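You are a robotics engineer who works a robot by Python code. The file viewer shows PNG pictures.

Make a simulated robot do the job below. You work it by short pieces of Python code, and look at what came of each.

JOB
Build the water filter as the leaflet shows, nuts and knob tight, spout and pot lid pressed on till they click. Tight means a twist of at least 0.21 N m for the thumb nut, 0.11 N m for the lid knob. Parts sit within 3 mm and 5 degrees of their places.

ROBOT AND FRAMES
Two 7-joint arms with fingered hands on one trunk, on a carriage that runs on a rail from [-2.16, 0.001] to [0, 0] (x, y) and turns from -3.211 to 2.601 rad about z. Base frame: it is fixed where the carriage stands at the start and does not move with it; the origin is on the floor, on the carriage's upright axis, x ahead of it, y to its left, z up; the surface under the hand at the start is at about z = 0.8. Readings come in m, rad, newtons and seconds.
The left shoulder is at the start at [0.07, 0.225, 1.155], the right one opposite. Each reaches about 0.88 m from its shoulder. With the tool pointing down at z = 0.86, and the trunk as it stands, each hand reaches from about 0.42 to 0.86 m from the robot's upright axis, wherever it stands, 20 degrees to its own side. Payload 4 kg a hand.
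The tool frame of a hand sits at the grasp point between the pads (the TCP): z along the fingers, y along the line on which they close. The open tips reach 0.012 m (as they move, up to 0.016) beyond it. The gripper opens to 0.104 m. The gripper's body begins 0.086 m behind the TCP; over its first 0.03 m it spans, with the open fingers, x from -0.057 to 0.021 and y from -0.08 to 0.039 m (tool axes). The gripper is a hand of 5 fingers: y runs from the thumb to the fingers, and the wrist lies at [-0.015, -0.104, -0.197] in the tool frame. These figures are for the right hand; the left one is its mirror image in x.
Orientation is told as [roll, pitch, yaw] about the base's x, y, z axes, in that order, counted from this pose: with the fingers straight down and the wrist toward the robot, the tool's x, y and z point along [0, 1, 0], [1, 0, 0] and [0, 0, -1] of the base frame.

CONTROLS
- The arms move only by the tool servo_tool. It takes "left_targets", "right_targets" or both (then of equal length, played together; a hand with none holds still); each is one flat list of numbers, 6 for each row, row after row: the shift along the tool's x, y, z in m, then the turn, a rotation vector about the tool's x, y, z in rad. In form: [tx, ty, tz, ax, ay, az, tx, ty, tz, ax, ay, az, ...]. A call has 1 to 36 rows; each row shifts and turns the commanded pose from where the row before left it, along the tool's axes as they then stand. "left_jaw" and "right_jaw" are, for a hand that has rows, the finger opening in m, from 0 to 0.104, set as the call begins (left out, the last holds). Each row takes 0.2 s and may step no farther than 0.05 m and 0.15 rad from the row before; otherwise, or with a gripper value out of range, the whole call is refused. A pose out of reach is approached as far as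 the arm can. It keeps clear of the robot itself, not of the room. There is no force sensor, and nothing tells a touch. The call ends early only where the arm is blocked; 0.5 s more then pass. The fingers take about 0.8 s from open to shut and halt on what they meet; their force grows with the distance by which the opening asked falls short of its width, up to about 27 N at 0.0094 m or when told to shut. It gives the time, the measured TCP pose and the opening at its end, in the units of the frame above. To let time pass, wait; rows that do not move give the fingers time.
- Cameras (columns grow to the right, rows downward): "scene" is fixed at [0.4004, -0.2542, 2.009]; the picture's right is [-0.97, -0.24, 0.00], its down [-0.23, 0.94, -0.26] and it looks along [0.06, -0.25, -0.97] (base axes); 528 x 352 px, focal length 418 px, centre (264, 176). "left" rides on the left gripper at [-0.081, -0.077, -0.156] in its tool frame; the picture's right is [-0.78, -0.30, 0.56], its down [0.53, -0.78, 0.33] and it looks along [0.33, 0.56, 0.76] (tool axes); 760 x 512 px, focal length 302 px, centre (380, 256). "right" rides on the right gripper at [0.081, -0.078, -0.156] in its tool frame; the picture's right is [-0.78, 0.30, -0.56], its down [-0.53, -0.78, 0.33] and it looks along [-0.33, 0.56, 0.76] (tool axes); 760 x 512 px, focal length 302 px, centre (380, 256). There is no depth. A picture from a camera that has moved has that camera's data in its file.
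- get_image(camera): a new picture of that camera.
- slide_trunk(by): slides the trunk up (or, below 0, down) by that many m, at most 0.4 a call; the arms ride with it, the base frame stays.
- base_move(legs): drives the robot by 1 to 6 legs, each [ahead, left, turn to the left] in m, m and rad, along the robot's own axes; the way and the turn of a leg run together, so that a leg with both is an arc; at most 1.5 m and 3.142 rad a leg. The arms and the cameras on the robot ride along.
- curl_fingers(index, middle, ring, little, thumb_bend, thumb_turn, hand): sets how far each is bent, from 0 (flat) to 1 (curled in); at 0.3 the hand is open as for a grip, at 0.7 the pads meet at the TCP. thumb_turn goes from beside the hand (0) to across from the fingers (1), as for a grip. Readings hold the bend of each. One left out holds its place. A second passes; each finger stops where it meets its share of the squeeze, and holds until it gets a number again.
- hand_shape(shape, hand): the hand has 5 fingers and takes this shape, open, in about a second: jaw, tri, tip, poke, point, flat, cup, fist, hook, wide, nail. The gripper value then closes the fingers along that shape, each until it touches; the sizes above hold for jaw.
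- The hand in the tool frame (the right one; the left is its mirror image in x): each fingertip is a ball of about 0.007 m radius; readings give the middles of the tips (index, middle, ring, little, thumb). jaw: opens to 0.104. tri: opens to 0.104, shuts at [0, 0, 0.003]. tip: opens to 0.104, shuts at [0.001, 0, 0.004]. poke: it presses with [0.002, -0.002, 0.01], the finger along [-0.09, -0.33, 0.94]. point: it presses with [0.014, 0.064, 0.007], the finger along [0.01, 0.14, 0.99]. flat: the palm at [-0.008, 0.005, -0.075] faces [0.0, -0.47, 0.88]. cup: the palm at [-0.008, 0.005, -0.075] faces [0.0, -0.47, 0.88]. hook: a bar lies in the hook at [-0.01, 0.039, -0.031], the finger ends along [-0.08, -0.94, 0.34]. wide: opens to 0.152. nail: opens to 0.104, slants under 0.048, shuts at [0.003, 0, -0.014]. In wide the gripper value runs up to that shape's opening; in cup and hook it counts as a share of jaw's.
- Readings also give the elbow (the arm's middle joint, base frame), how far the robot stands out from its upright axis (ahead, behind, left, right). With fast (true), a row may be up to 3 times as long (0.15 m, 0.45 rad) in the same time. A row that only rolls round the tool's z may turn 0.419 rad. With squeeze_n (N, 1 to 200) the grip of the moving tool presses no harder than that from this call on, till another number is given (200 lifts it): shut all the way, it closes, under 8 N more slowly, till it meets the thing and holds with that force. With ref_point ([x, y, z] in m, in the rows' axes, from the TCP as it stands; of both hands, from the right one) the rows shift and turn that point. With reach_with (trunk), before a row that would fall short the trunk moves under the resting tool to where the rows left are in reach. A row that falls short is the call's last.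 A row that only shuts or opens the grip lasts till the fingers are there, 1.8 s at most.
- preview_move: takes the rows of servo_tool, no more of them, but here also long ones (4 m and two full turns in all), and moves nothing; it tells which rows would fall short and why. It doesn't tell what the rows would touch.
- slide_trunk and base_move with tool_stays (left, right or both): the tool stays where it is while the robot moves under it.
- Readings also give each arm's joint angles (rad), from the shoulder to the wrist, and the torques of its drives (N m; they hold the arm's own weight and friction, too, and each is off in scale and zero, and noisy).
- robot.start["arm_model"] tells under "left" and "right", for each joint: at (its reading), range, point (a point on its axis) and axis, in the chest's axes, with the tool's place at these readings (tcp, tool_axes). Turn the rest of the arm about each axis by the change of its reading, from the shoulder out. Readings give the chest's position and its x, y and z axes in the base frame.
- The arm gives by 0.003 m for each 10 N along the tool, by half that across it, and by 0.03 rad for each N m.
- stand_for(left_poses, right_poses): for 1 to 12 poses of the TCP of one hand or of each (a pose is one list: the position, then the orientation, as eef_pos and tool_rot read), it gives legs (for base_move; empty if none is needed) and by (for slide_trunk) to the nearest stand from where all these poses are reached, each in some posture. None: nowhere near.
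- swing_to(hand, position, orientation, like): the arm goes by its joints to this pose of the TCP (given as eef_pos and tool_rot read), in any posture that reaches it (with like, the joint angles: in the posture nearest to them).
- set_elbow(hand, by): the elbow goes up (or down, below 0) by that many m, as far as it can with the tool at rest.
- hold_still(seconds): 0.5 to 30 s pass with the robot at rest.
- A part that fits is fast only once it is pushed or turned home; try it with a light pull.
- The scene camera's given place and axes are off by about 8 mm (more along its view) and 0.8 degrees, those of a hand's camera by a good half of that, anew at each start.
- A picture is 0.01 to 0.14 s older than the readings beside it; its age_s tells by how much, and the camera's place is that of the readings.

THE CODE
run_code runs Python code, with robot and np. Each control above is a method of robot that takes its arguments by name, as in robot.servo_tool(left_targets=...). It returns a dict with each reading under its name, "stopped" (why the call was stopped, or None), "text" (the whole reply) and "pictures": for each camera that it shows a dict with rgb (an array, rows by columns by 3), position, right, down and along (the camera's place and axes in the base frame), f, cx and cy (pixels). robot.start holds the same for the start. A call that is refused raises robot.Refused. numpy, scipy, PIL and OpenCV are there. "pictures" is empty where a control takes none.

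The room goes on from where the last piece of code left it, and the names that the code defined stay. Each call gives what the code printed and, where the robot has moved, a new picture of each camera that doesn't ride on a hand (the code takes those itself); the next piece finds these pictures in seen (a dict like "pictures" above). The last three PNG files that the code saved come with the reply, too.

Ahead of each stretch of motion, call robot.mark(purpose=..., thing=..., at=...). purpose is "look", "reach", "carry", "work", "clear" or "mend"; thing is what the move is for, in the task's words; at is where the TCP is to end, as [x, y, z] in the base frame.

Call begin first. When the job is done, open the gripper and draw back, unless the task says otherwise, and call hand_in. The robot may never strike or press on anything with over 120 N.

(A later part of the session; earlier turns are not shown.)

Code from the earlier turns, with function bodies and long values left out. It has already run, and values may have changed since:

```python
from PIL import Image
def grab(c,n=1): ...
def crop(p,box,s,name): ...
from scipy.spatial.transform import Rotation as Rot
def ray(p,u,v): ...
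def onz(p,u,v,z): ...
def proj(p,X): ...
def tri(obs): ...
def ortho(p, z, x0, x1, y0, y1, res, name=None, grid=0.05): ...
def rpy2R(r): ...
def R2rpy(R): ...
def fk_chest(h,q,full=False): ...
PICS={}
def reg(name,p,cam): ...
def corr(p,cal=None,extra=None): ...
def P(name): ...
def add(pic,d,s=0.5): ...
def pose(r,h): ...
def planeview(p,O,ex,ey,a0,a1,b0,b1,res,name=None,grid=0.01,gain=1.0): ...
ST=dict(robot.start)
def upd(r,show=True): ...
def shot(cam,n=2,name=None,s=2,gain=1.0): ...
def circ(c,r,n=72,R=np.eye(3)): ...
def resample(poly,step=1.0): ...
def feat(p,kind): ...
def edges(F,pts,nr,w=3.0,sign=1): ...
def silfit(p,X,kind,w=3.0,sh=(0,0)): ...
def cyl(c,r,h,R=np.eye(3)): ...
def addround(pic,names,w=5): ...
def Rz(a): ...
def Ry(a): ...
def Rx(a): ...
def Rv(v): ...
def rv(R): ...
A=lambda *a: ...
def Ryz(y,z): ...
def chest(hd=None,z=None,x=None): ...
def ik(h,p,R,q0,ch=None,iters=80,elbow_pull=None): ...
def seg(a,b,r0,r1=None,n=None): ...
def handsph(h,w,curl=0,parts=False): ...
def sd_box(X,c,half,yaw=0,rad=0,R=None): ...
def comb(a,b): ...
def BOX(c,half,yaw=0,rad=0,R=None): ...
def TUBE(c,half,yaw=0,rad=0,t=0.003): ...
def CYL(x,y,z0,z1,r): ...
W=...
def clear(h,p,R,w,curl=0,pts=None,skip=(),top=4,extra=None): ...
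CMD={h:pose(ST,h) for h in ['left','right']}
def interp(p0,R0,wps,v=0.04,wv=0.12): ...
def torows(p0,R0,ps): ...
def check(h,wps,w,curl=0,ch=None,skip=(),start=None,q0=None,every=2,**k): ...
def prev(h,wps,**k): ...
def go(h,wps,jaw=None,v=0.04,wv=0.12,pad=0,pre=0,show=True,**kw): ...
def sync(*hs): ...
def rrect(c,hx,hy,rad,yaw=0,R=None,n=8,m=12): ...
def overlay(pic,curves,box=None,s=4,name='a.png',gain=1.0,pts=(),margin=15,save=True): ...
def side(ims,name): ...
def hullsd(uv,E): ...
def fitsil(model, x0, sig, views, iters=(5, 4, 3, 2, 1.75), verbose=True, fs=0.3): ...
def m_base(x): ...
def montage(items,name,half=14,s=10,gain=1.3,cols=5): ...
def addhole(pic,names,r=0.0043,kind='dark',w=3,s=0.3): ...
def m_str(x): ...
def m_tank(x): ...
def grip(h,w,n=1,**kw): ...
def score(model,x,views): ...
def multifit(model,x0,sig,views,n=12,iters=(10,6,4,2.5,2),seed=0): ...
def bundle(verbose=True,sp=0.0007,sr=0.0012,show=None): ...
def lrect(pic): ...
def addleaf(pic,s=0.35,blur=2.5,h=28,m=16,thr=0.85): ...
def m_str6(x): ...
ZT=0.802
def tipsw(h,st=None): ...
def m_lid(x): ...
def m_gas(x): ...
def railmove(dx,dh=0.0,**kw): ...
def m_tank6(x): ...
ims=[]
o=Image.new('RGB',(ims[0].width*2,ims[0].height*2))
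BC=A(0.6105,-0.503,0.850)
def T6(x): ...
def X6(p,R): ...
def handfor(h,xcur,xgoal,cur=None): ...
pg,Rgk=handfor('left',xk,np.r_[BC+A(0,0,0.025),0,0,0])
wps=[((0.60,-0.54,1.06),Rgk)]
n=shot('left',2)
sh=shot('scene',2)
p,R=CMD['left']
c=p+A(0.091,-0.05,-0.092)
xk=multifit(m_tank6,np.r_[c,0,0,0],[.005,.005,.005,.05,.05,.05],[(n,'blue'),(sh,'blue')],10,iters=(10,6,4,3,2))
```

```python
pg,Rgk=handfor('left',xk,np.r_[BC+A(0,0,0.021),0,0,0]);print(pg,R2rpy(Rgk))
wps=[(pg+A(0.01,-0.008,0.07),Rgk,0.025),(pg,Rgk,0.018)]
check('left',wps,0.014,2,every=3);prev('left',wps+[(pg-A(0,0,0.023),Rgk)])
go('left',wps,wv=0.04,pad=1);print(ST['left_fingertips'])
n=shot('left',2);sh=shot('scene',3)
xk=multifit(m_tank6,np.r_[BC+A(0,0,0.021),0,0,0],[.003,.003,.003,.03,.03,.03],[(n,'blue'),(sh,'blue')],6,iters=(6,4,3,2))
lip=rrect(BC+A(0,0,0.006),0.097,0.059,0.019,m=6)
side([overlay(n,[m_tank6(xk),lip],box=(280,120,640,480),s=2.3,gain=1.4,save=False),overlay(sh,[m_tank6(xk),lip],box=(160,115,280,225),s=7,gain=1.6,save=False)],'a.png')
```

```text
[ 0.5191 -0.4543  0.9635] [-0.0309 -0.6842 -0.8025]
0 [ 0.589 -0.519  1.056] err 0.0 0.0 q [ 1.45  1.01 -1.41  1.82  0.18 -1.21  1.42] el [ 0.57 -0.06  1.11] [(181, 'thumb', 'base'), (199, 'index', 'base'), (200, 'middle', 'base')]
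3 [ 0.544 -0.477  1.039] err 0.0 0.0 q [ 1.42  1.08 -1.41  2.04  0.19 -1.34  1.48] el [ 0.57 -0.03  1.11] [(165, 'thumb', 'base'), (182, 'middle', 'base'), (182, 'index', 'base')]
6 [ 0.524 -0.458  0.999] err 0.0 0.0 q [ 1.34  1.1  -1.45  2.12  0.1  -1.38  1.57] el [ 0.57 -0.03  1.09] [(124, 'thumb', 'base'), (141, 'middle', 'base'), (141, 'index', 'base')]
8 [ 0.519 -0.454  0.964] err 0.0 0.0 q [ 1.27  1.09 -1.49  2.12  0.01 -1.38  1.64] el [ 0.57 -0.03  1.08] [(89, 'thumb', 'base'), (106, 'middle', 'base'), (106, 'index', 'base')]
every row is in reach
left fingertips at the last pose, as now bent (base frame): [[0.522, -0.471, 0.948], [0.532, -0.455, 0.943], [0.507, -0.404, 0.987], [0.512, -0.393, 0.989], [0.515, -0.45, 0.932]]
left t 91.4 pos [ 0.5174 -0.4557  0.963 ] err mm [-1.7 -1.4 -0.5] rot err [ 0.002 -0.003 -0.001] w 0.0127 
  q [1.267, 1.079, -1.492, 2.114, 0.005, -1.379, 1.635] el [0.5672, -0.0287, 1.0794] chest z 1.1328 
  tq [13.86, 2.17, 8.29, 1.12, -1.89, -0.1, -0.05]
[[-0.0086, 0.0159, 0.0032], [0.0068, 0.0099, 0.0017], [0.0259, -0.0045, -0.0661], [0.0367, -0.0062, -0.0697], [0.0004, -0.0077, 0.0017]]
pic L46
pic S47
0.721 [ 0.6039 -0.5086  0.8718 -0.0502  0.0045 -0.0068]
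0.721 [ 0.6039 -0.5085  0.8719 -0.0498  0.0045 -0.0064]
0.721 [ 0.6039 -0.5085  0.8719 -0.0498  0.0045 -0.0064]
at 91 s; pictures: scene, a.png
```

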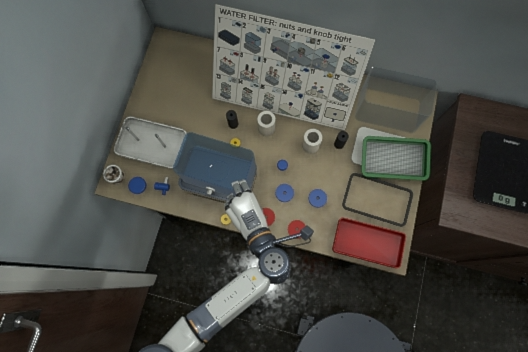

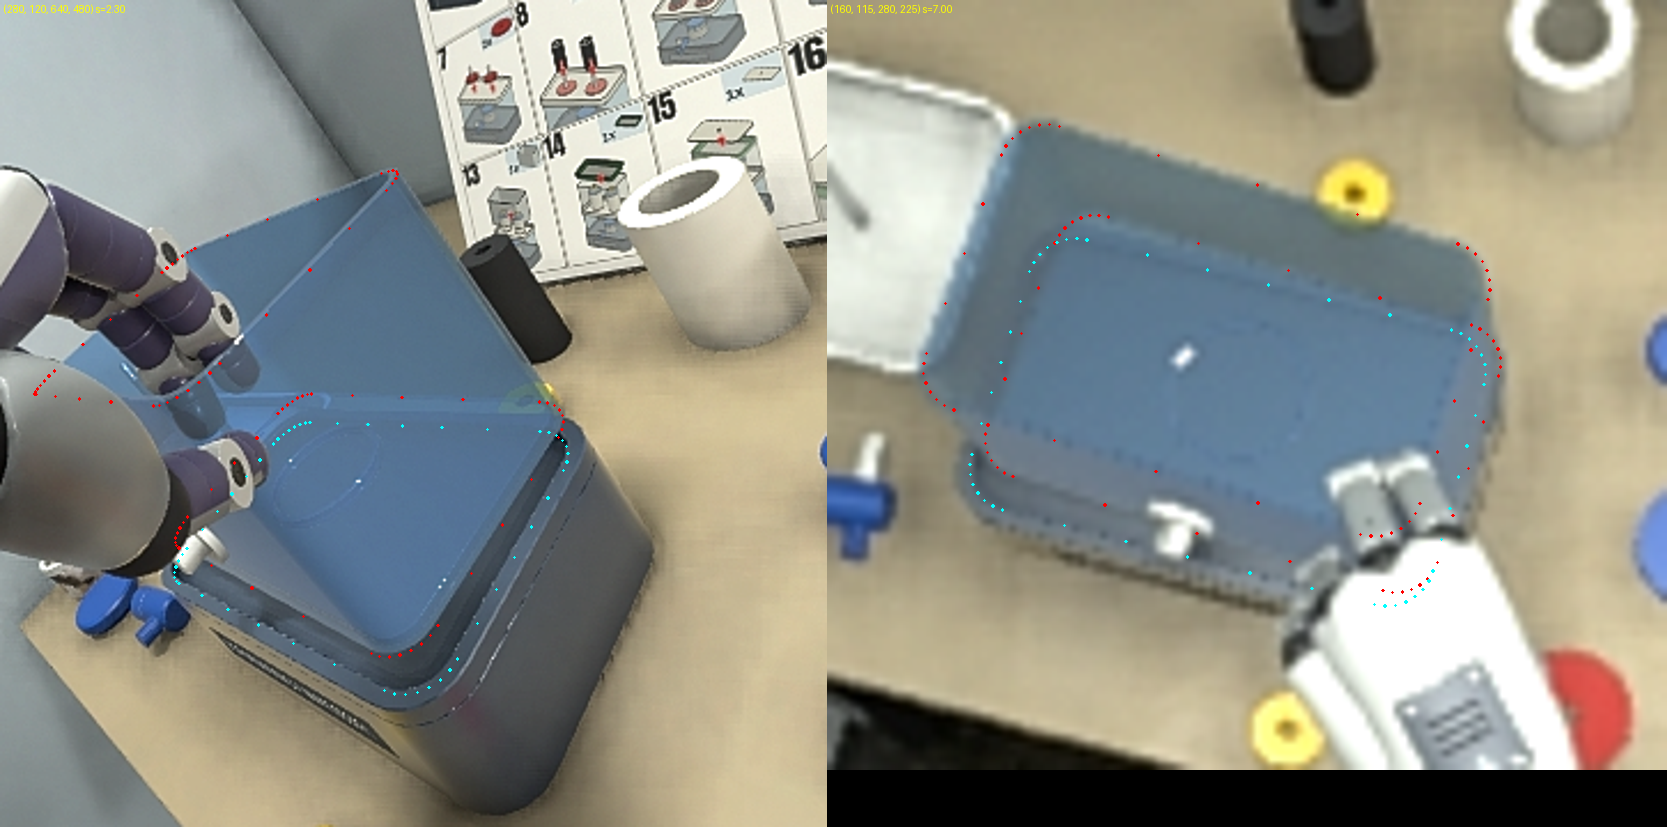

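```python
def handfor(h,xcur,xgoal):
    # returns the command that carries the measured hand (and its load) to the goal
    p,R=pose(ST,h);a,Ra=T6(xcur);b,Rb=T6(xgoal);M=Rb@Ra.T
    pn,Rn=b+M@(p-a),M@R
    return pn+0.5*(CMD[h][0]-p),Rn
pg,Rgk=handfor('left',xk,np.r_[BC+A(0,0,0.0095),0,0,0]);print(pg,R2rpy(Rgk))
go('left',[(pg,Rgk,0.004,0.017)],pad=1);print(ST['left_fingertips'])
n=shot('left',2);sh=shot('scene',3)
xk=multifit(m_tank6,np.r_[BC+A(0,0,0.0095),0,0,0],[.003,.003,.003,.03,.03,.03],[(n,'blue'),(sh,'blue')],6,iters=(5,4,3,2))
side([overlay(n,[m_tank6(xk),lip],box=(330,160,560,450),s=2.8,gain=1.6,save=False),overlay(sh,[m_tank6(xk),lip],box=(160,115,280,225),s=7,gain=1.6,save=False)],'a.png')
```

```text
[ 0.5219 -0.4545  0.9508] [-0.0156 -0.6836 -0.7634]
left t 92.8 pos [ 0.5209 -0.4548  0.9512] err mm [-1.  -0.3  0.4] rot err [-0.    -0.003 -0.002] w 0.0119 
  q [1.243, 1.045, -1.497, 2.089, -0.017, -1.433, 1.653] el [0.5614, -0.0359, 1.0719] chest z 1.1328 
  tq [13.7, 2.2, 8.04, 1.04, -1.76, -0.11, -0.07]
[[-0.0086, 0.0159, 0.0032], [0.0068, 0.0095, 0.0019], [0.0259, -0.0045, -0.0661], [0.0367, -0.0062, -0.0697], [-0.0006, -0.0079, 0.0018]]
pic L48
pic S49
0.72 [ 0.6116 -0.5062  0.8587  0.0068 -0.0108 -0.0118]
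0.719 [ 0.6116 -0.5062  0.8587  0.0067 -0.0107 -0.0116]
0.719 [ 0.6115 -0.5062  0.8587  0.0064 -0.0106 -0.0115]
at 93 s; pictures: scene, a.png
```

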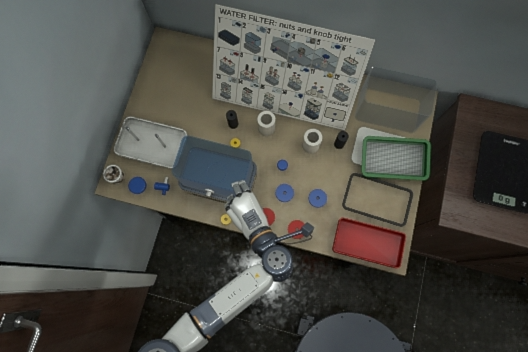

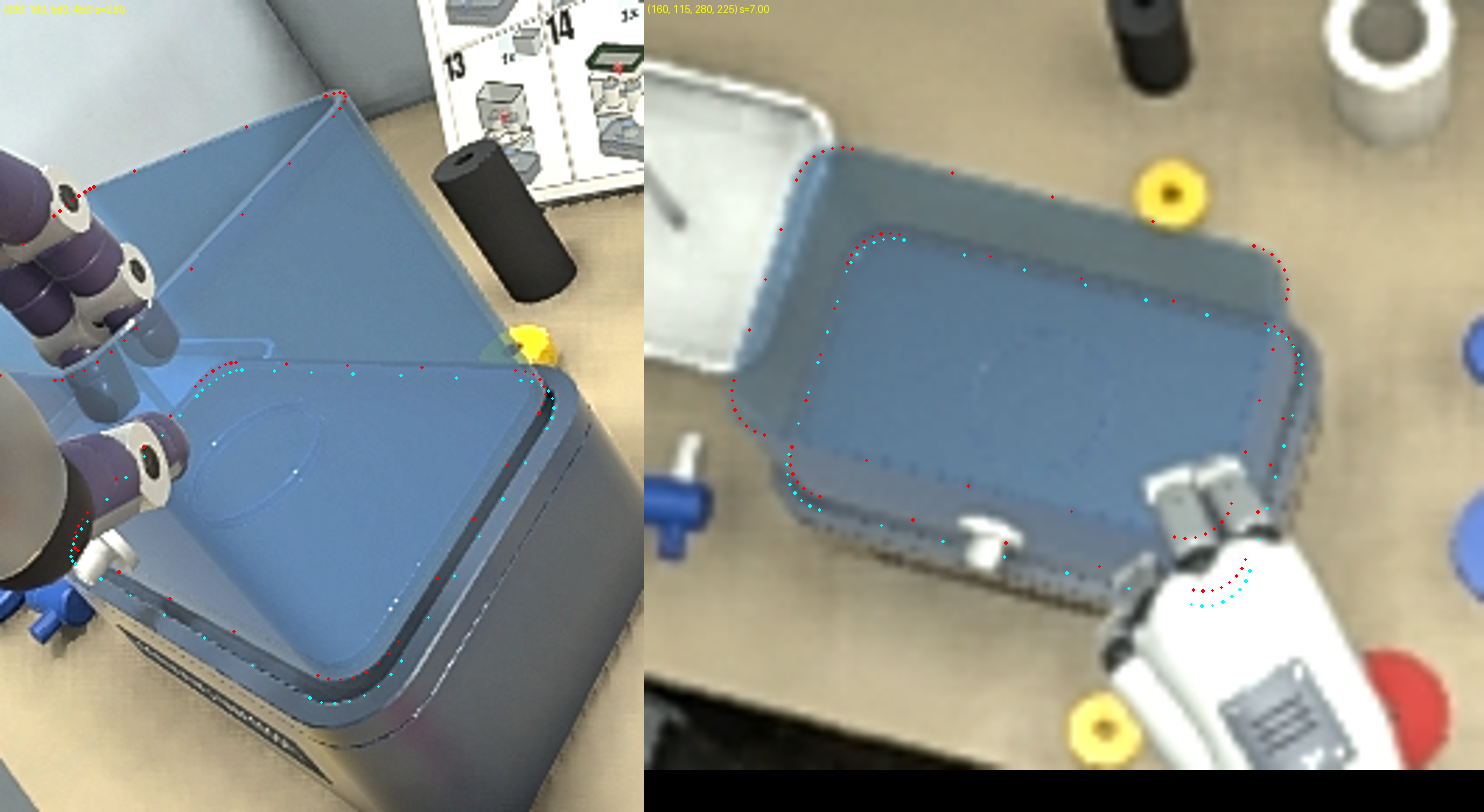

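```python
pg,Rgk=handfor('left',xk,np.r_[BC+A(0,0,0.0085),0,0,0]);print(pg,R2rpy(Rgk))
go('left',[(pg,Rgk,0.002,0.01),(pg-A(0,0,0.0095),Rgk,0.003)],pad=1);print(ST['left_fingertips'])
n=shot('left',2);sh=shot('scene',3)
xk=multifit(m_tank6,np.r_[BC+A(0,0,0.001),0,0,0],[.003,.003,.003,.03,.03,.03],[(n,'blue'),(sh,'blue')],6,iters=(5,4,3,2))
side([overlay(n,[m_tank6(xk),lip],box=(330,160,560,450),s=2.8,gain=1.6,save=False),overlay(sh,[m_tank6(xk),lip],box=(160,115,280,225),s=7,gain=1.6,save=False)],'a.png')
```

```text
[ 0.5217 -0.4519  0.9524] [-0.0119 -0.6701 -0.7745]
left t 94.2 pos [ 0.5208 -0.4519  0.944 ] err mm [-0.9 -0.   1.1] rot err [-0.003 -0.004  0.005] w 0.0123 
  q [1.229, 1.047, -1.497, 2.091, -0.021, -1.431, 1.656] el [0.5659, -0.0379, 1.0741] chest z 1.1328 
  tq [11.95, 2.16, 6.84, 0.74, -1.51, -0.12, -0.03]
[[-0.0087, 0.0156, 0.0031], [0.0068, 0.0095, 0.0019], [0.0259, -0.0045, -0.0661], [0.0367, -0.0062, -0.0697], [-0.0008, -0.0077, 0.0004]]
pic L50
pic S51
0.691 [ 0.6048 -0.4959  0.8583  0.0368  0.0719  0.0436]
0.655 [ 0.6102 -0.4998  0.8452  0.0449  0.0604  0.048 ]
0.654 [ 0.6096 -0.4996  0.8449  0.0449  0.0682  0.0511]
at 94 s; pictures: scene, a.png
```

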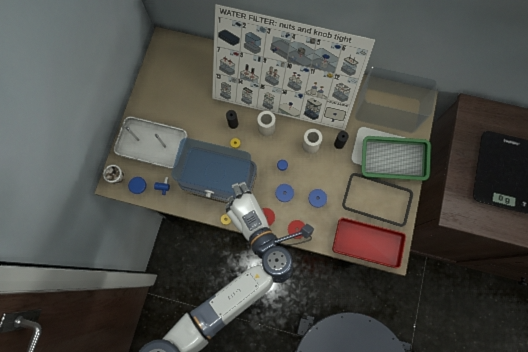

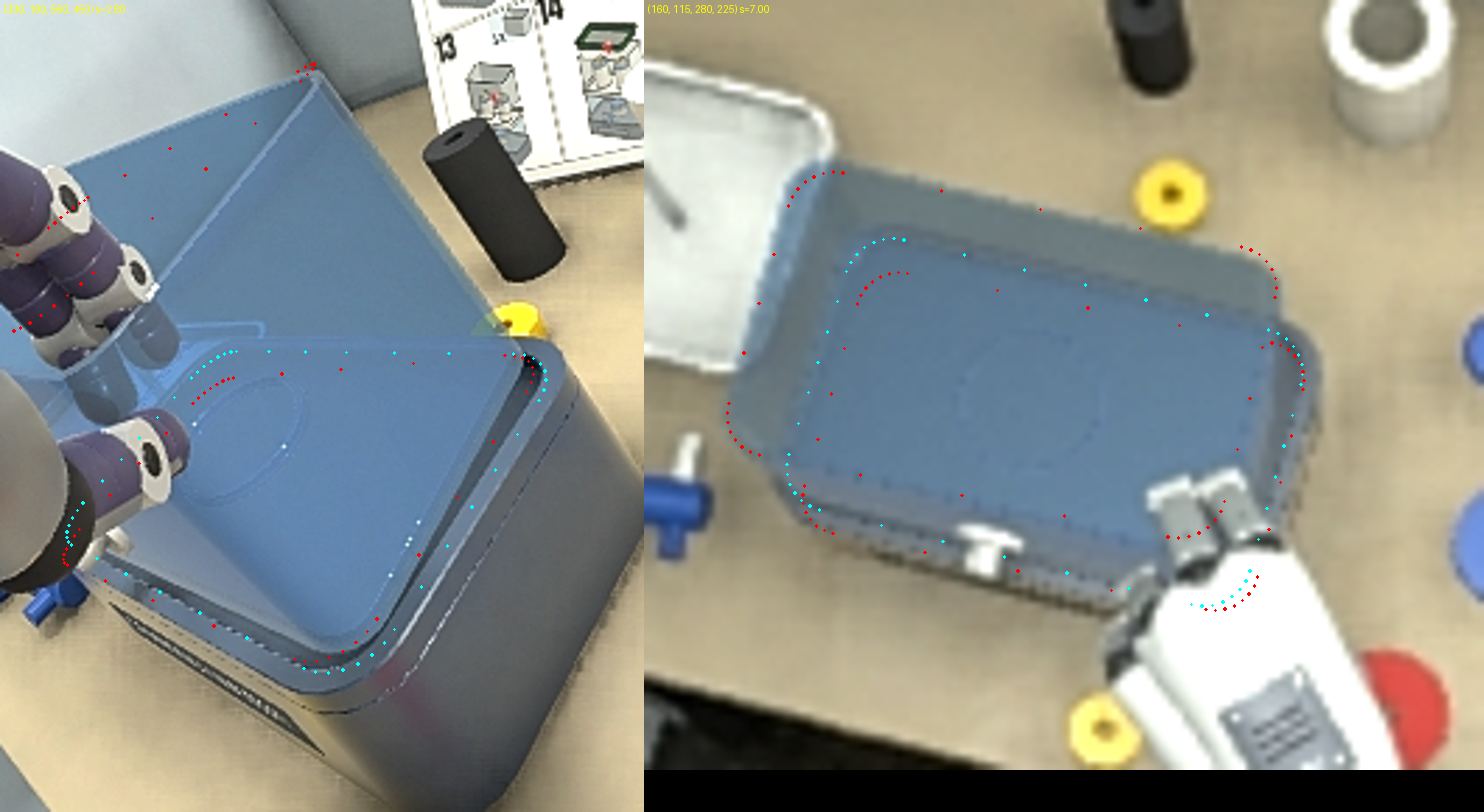

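```python
def notbase(pic):
    p=P(pic);uv=proj(p,np.vstack([rrect(BC+A(0,0,0.006),0.107,0.069,0.025),rrect(A(BC[0],BC[1],ZT),0.107,0.069,0.025)]))
    return lambda pts,nr:hullsd(uv,pts)>1.5
def fit_tank(n,sh,x0,sig=[.003,.003,.003,.03,.03,.03],k=8):
    views=[(n,'blue',0,notbase(n)),(sh,'blue',0,notbase(sh))]
    rs=np.random.RandomState(0);out=[]
    for i in range(k):
        x=fitsil(m_tank6,np.array(x0)+rs.randn(6)*np.array(sig)*0.4*(i>0),sig,views,(6,4,3,2),verbose=False);out.append(x);print(x.round(4),round(score(m_tank6,x,[v[:2] for v in views]),3))
    return out
o=fit_tank('L50','S51',[0.615,-0.503,0.854,0.03,-0.035,-0.01],k=5)
xk=o[0]
def ringc(x):
    c,R=T6(x);return circ(c+R[:,2]*0.005,0.027,R=R,n=36)
side([overlay('L50',[m_tank6(xk),lip,ringc(xk)],box=(330,160,560,450),s=3.2,gain=1.6,save=False),overlay('L50',[],box=(330,160,560,450),s=3.2,gain=2,save=False)],'a.png')
```

```text
[ 0.6145 -0.5053  0.8515  0.0247 -0.0089 -0.0365] 0.579
[ 0.6145 -0.5053  0.8515  0.0247 -0.009  -0.0365] 0.579
[ 0.614  -0.5049  0.8599  0.0252 -0.0316 -0.06  ] 0.688
[ 0.6186 -0.5086  0.8474  0.0291 -0.0426 -0.0609] 0.617
[ 0.6139 -0.5048  0.859   0.024  -0.0261 -0.0568] 0.668
at 94 s; pictures: a.png
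```

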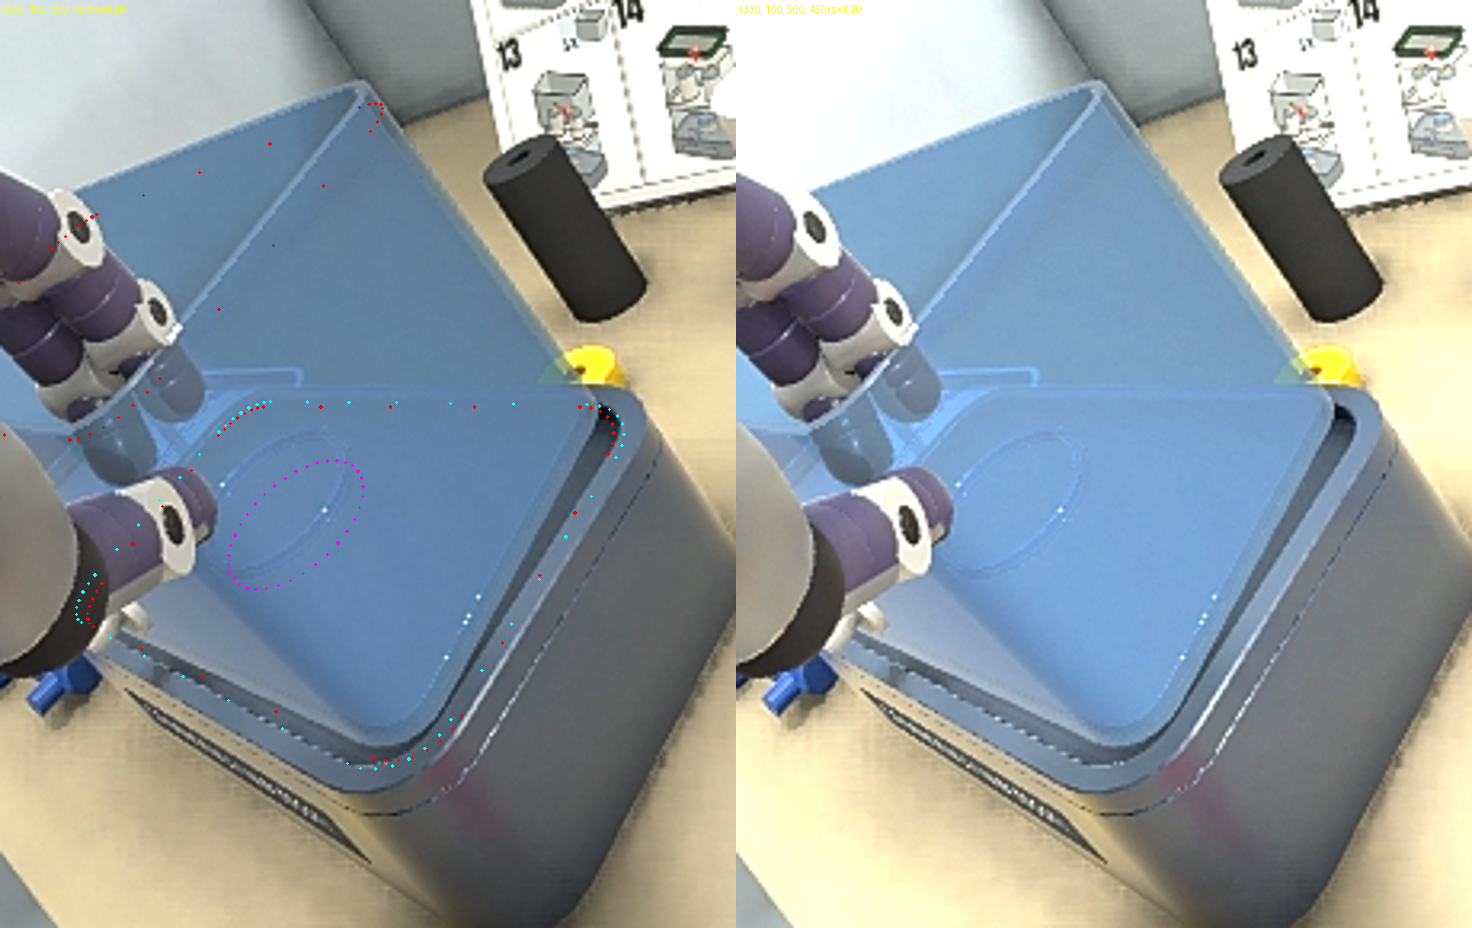

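```python
p,R=CMD['left']
go('left',[(p+A(-0.003,0.0035,-0.001),Rz(-0.025)@R,0.0012,0.008)],jaw=0.0,pre=1,pad=2,squeeze_n=9);print(ST['left_fingertips'])
n=shot('left',2);sh=shot('scene',3)
x0=np.r_[BC+A(0,0,0.001),0,0,0]
o=fit_tank(n,sh,x0+A(0,0,0.003,0,0,0),k=4)
side([overlay(n,[m_tank6(x0),lip,ringc(x0)],box=(330,160,560,450),s=3.2,gain=1.6,save=False),overlay(n,[],box=(330,160,560,450),s=3.2,gain=2,save=False)],'a.png')
overlay(sh,[m_tank6(x0),lip],box=(160,115,280,225),s=8,gain=1.6,name='b.png')
```

```text
left t 95.8 pos [ 0.5174 -0.449   0.9425] err mm [-1.3 -0.6  0.6] rot err [-0.002 -0.004  0.008] w 0.0138 
  q [1.223, 1.066, -1.499, 2.107, -0.026, -1.403, 1.655] el [0.566, -0.0307, 1.0734] chest z 1.1328 
  tq [10.64, 1.62, 5.37, 1.56, -0.67, 0.04, -0.08]
[[-0.009, 0.0168, 0.003], [0.0091, 0.0107, 0.0025], [0.0259, -0.0045, -0.0661], [0.0367, -0.0062, -0.0697], [-0.0009, -0.0079, 0.002]]
pic L52
pic S53
[ 0.607  -0.4987  0.8552  0.011   0.0473  0.0039] 0.65
[ 0.607  -0.4987  0.8552  0.0111  0.0476  0.0045] 0.651
[ 0.6138 -0.5037  0.8595  0.0206 -0.0487 -0.0705] 0.712
[ 0.6136 -0.5042  0.8495  0.016  -0.0142 -0.0428] 0.612
at 96 s; pictures: scene, a.png, b.png
```

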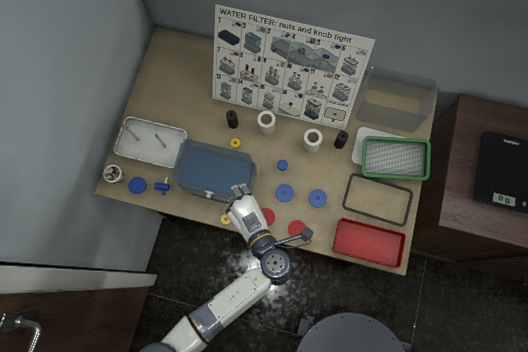

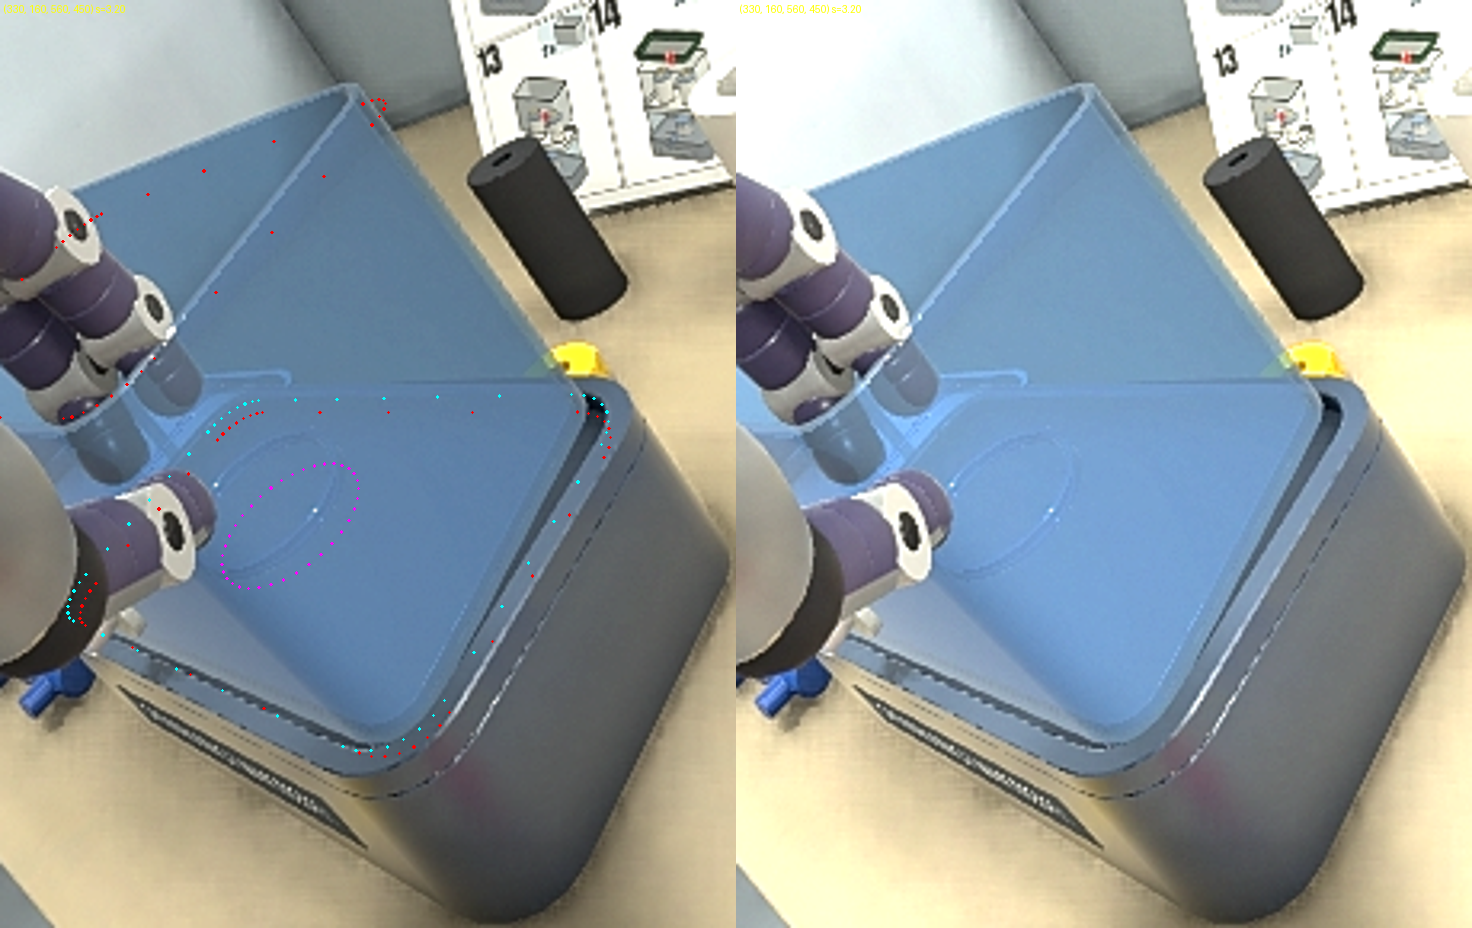

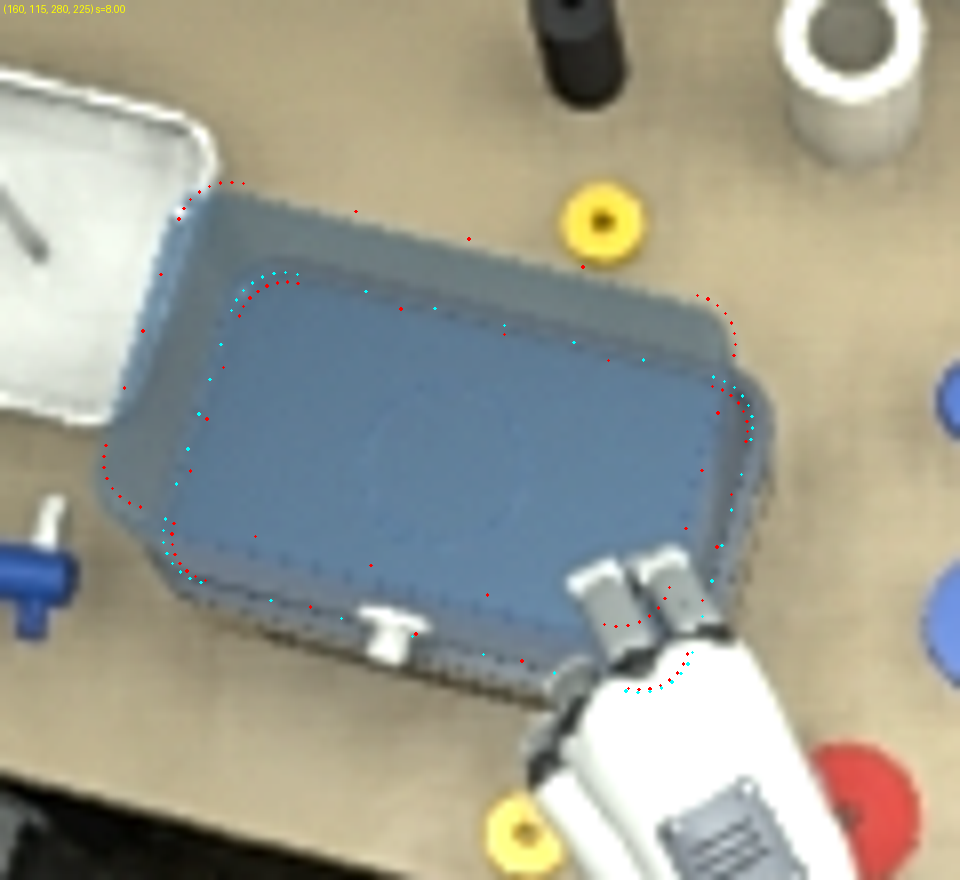

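```python
xk=o[2]
print('near corner z',m_tank6(xk)[:,2].min())
pg,Rgk=handfor('left',xk,np.r_[BC+A(-0.0007,0.0007,0.003),0,0,0]);print(pg-CMD['left'][0],R2rpy(Rgk))
go('left',[(pg,Rgk,0.0015,0.015)],pad=2);print(ST['left_fingertips'])
n=shot('left',2);sh=shot('scene',3)
o=fit_tank(n,sh,x0+A(0,0,0.003,0,0,0),k=4)
side([overlay(n,[m_tank6(x0),lip,ringc(x0)],box=(330,160,560,450),s=3.2,gain=1.6,save=False),overlay(n,[],box=(330,160,560,450),s=3.2,gain=2,save=False)],'a.png')
overlay(sh,[m_tank6(x0),lip],box=(160,115,280,225),s=8,gain=1.6,name='b.png')
```

```text
near corner z 0.8514771138349673
[ 0.0007 -0.0033  0.0021] [ 0.0058 -0.5893 -0.8212]
left t 97.5 pos [ 0.5189 -0.4512  0.9438] err mm [-0.5  0.5 -0.2] rot err [-0.005 -0.007  0.003] w 0.0126 
  q [1.258, 1.065, -1.475, 2.087, 0.099, -1.377, 1.583] el [0.5681, -0.0317, 1.0794] chest z 1.1328 
  tq [12.36, 1.48, 6.79, 0.99, -1.2, 0.09, -0.07]
[[-0.009, 0.0168, 0.003], [0.0093, 0.0104, 0.0031], [0.0259, -0.0045, -0.0661], [0.0367, -0.0062, -0.0697], [-0.0001, -0.0091, 0.0016]]
pic L54
pic S55
[ 0.6143 -0.5058  0.859   0.0237 -0.0498 -0.068 ] 0.698
[ 0.6143 -0.5058  0.859   0.0237 -0.0498 -0.068 ] 0.698
[ 0.6143 -0.5058  0.859   0.0235 -0.0498 -0.068 ] 0.698
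[ 0.6138 -0.5055  0.852   0.0225 -0.0209 -0.0398] 0.542
at 98 s; pictures: scene, a.png, b.png
```

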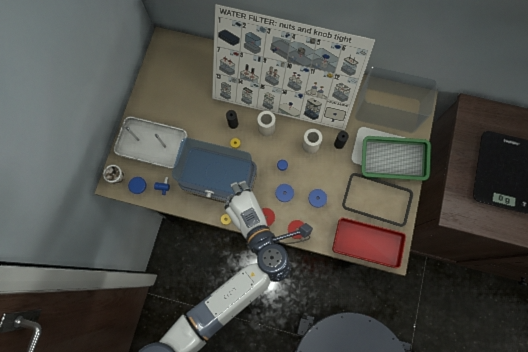

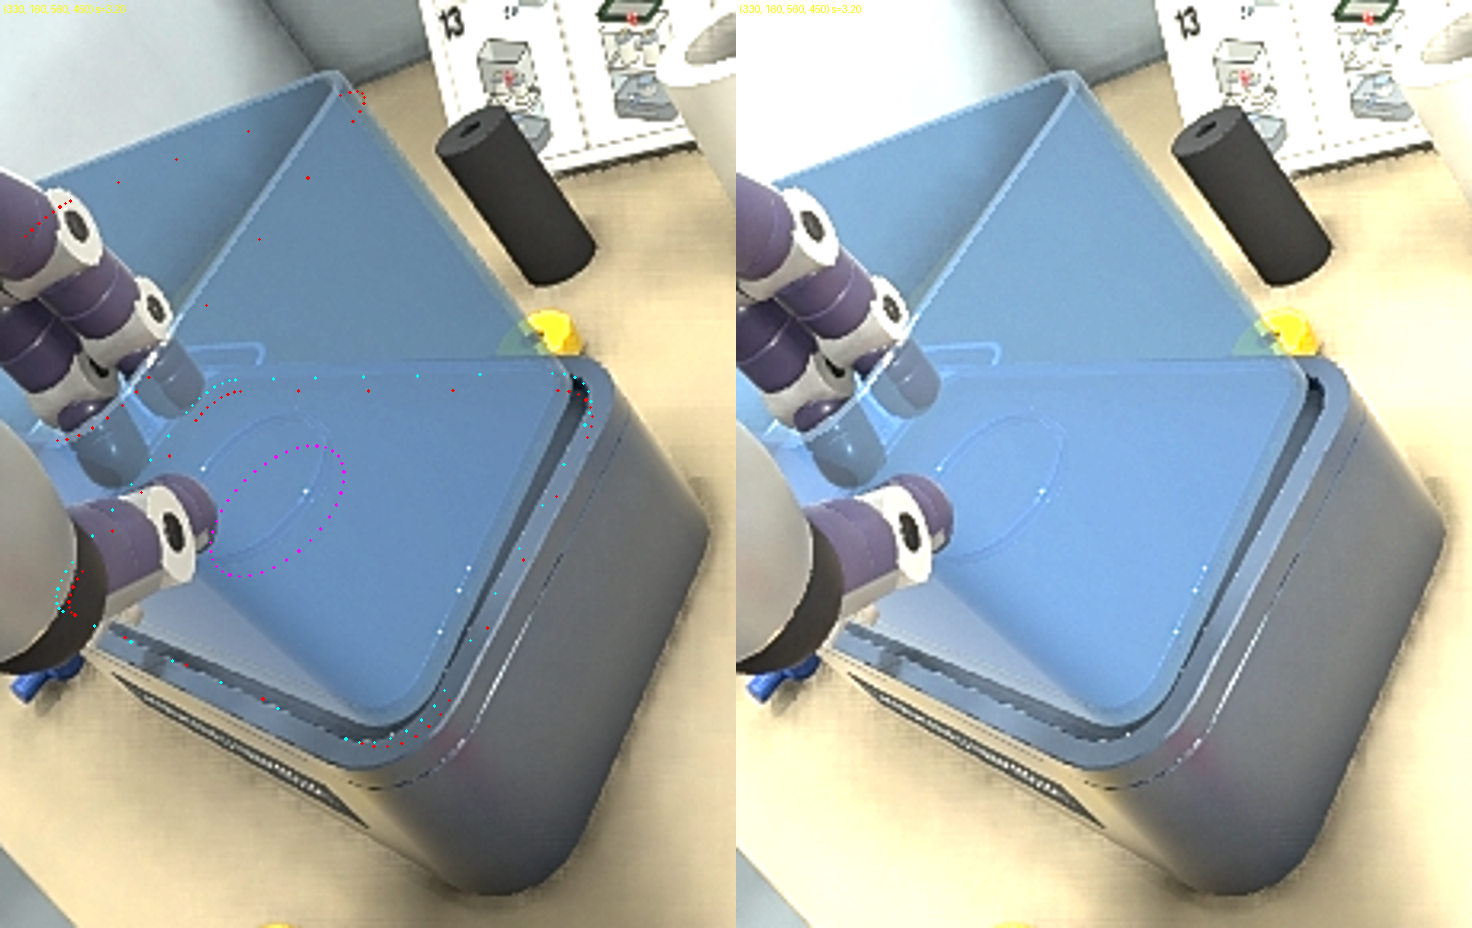

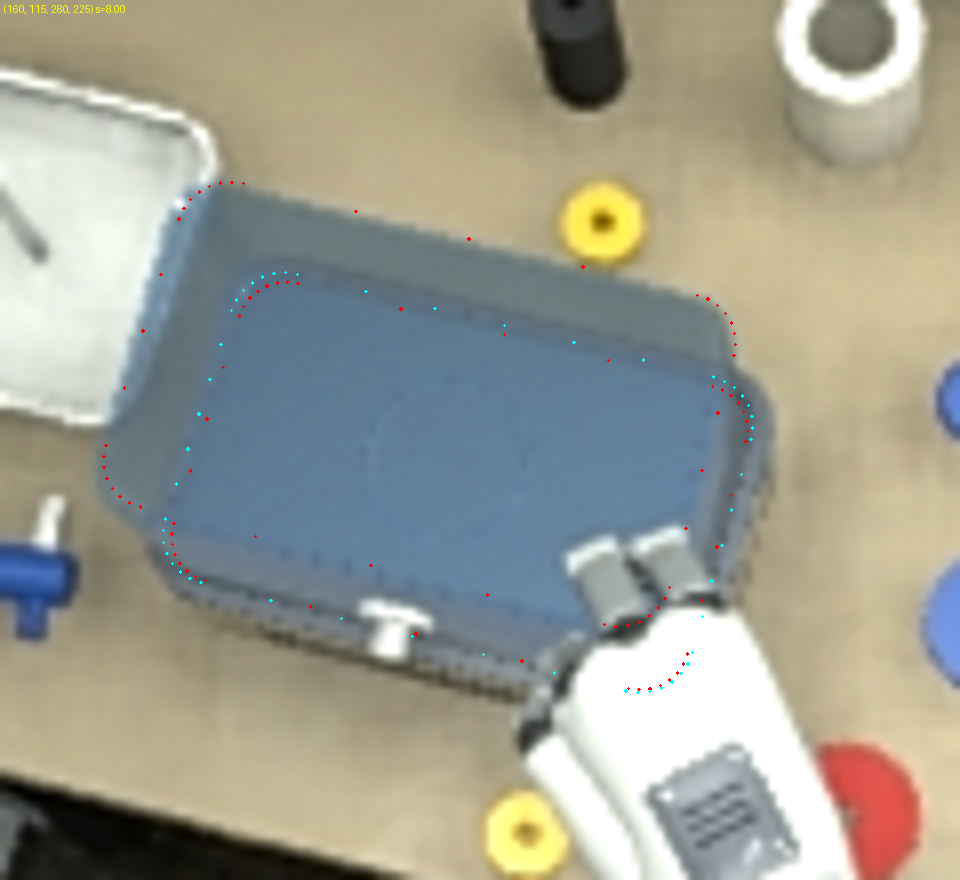

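```python
for z,nm in [(0.859,'a.png')]:
    ims=[ortho(P(n),z,0.49,0.725,-0.585,-0.42,0.0003,grid=0.02).point(lambda v:min(255,int(v*2.0))) for n in ['L4','L46','L54','S0']]
    o_=Image.new('RGB',(ims[0].width*2,ims[0].height*2))
    for i,I in enumerate(ims):o_.paste(I,(I.width*(i%2),I.height*(i//2)))
    o_.save(nm)
```

```text
at 98 s; pictures: a.png
```

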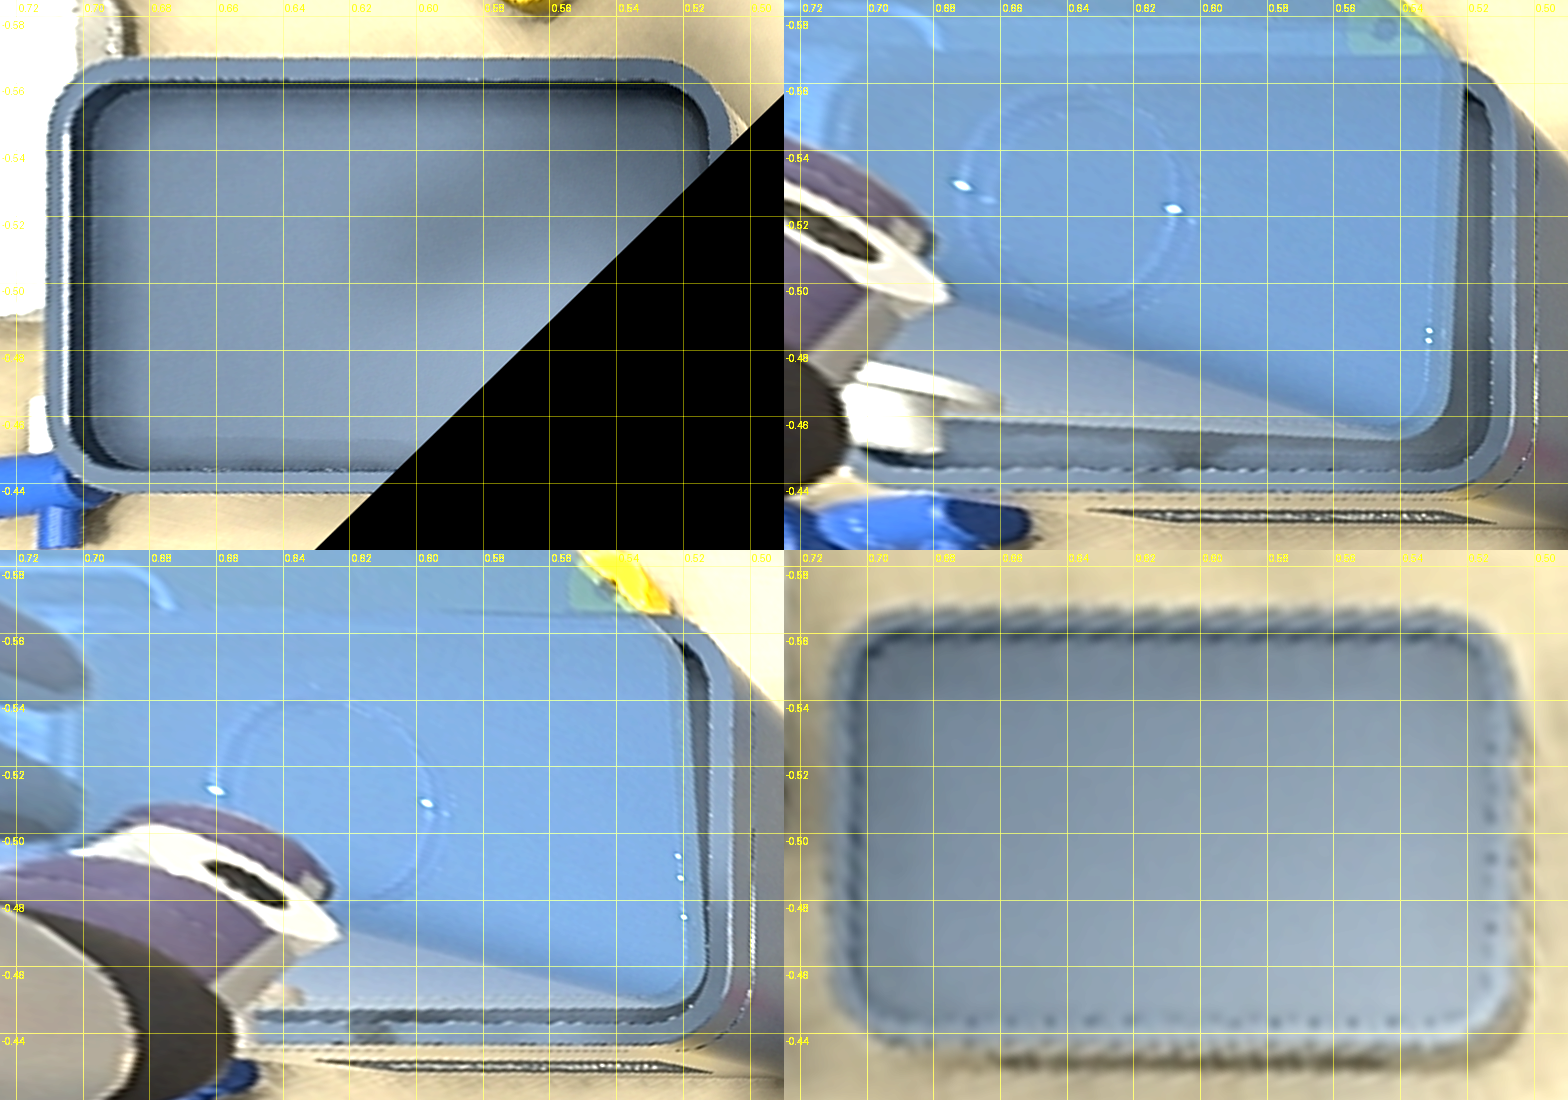

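```python
BC=A(0.6083,-0.5025,0.851);lip=rrect(BC+A(0,0,0.008),0.096,0.0585,0.019,m=6);x0=np.r_[BC,0,0,0]
W['base']=BOX((BC[0],BC[1],0.8305),(0.103,0.0655,0.0285),0,0.025)
p,R=CMD['left']
go('left',[(p+A(-0.001,0.0007,0.0018),R,0.001),(p+A(-0.0052,0.0042,0.0018),Rz(-0.035)@R,0.0014,0.01)],pad=2);print(ST['left_fingertips'])
n=shot('left',2);sh=shot('scene',3)
o=fit_tank(n,sh,x0+A(0,0,0.003,0,-0.01,-0.02),k=4)
side([overlay(n,[m_tank6(x0),lip,ringc(x0)],box=(330,160,560,450),s=3.2,gain=1.6,save=False),overlay(n,[],box=(330,160,560,450),s=3.2,gain=2,save=False)],'a.png')
```

```text
left t 99.4 pos [ 0.513  -0.4492  0.9443] err mm [-1.2 -1.7 -1.5] rot err [ 0.002 -0.007  0.005] w 0.0127 
  q [1.255, 1.086, -1.471, 2.114, 0.105, -1.353, 1.567] el [0.5653, -0.0223, 1.0831] chest z 1.1328 
  tq [12.47, 2.04, 7.49, 1.96, -1.47, 0.26, 0.02]
[[-0.009, 0.0168, 0.003], [0.0093, 0.0104, 0.0031], [0.0259, -0.0045, -0.0661], [0.0367, -0.0062, -0.0697], [-0.0013, -0.0087, 0.002]]
pic L56
pic S57
[ 0.6096 -0.5093  0.857   0.0068 -0.0415 -0.1179] 0.702
[ 0.6096 -0.5092  0.857   0.0069 -0.0411 -0.1176] 0.702
[ 0.6094 -0.5098  0.8568  0.0057 -0.0388 -0.1227] 0.705
[ 0.609  -0.5017  0.8526  0.005  -0.0212 -0.0275] 0.623
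at 99 s; pictures: scene, a.png
```

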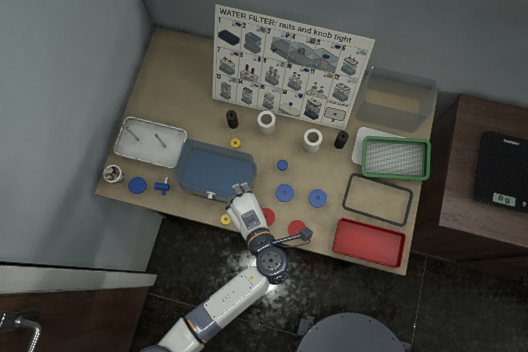

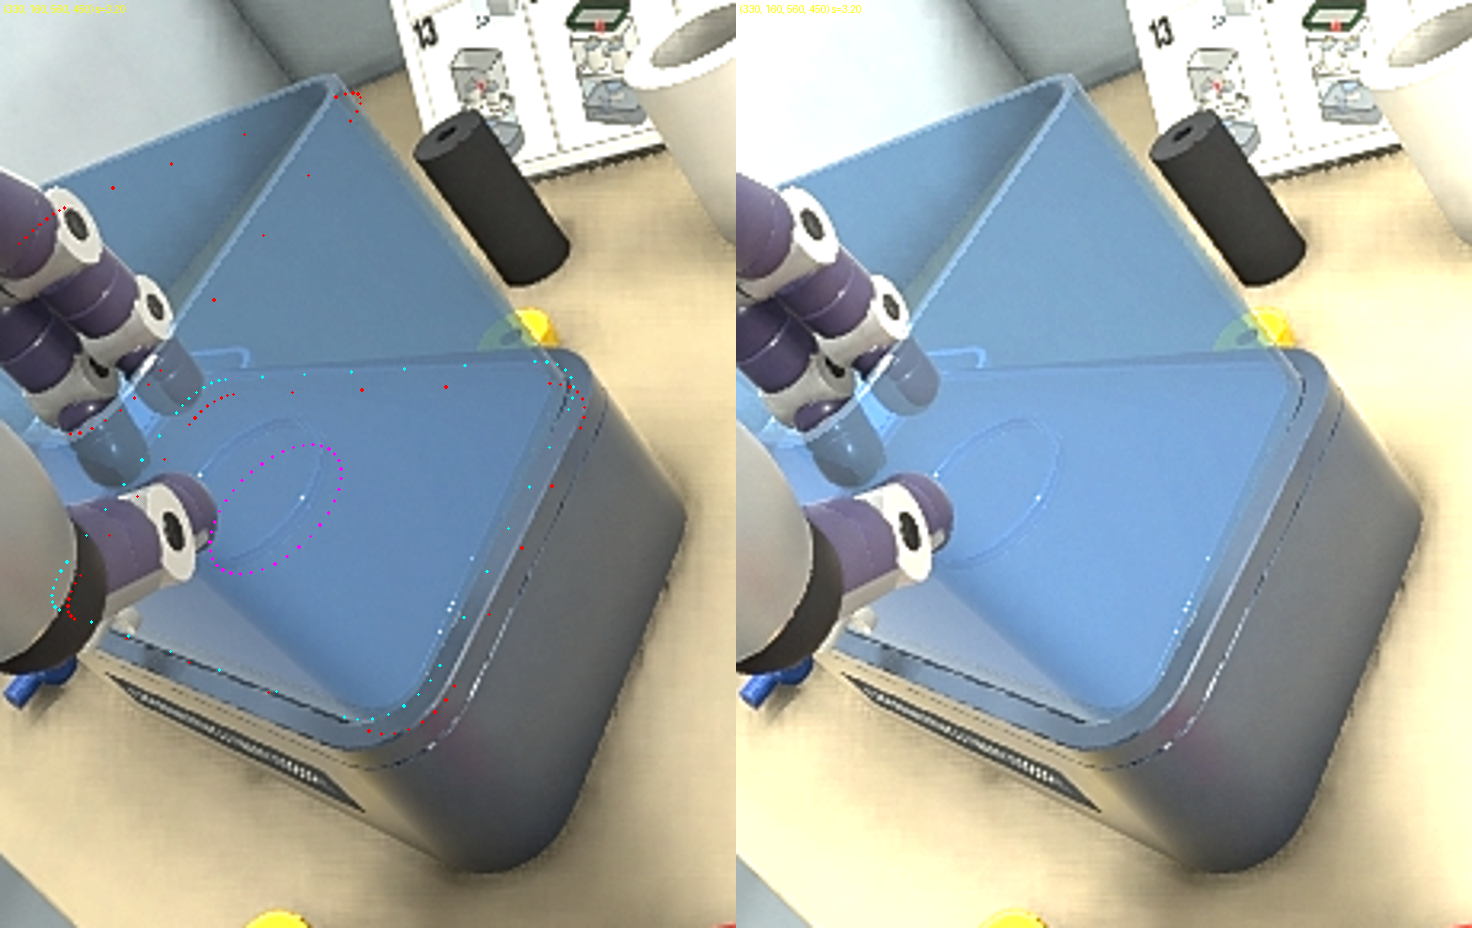

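```python
def curved(uv,E):
    a=uv[:-1];b=uv[1:];d=b-a;E=np.atleast_2d(E)
    t=np.clip(((E[:,None]-a)*d).sum(-1)/np.maximum((d*d).sum(-1),1e-9),0,1);r=E[:,None]-(a+t[...,None]*d);dist=np.linalg.norm(r,axis=-1);k=dist.argmin(1);i=np.arange(len(E))
    return dist[i,k]*np.sign(d[k,0]*r[i,k,1]-d[k,1]*r[i,k,0]+1e-12)
def closed(c):return np.vstack([c,c[:1]])
crop(np.clip(PICS['L56']['rgb']*1.5,0,255).astype(np.uint8),(330,170,530,400),5,'a.png')
crop(np.clip(PICS['S57']['rgb']*1.8,0,255).astype(np.uint8),(165,130,265,210),12,'b.png')
```

```text
at 99 s; pictures: a.png, b.png
```

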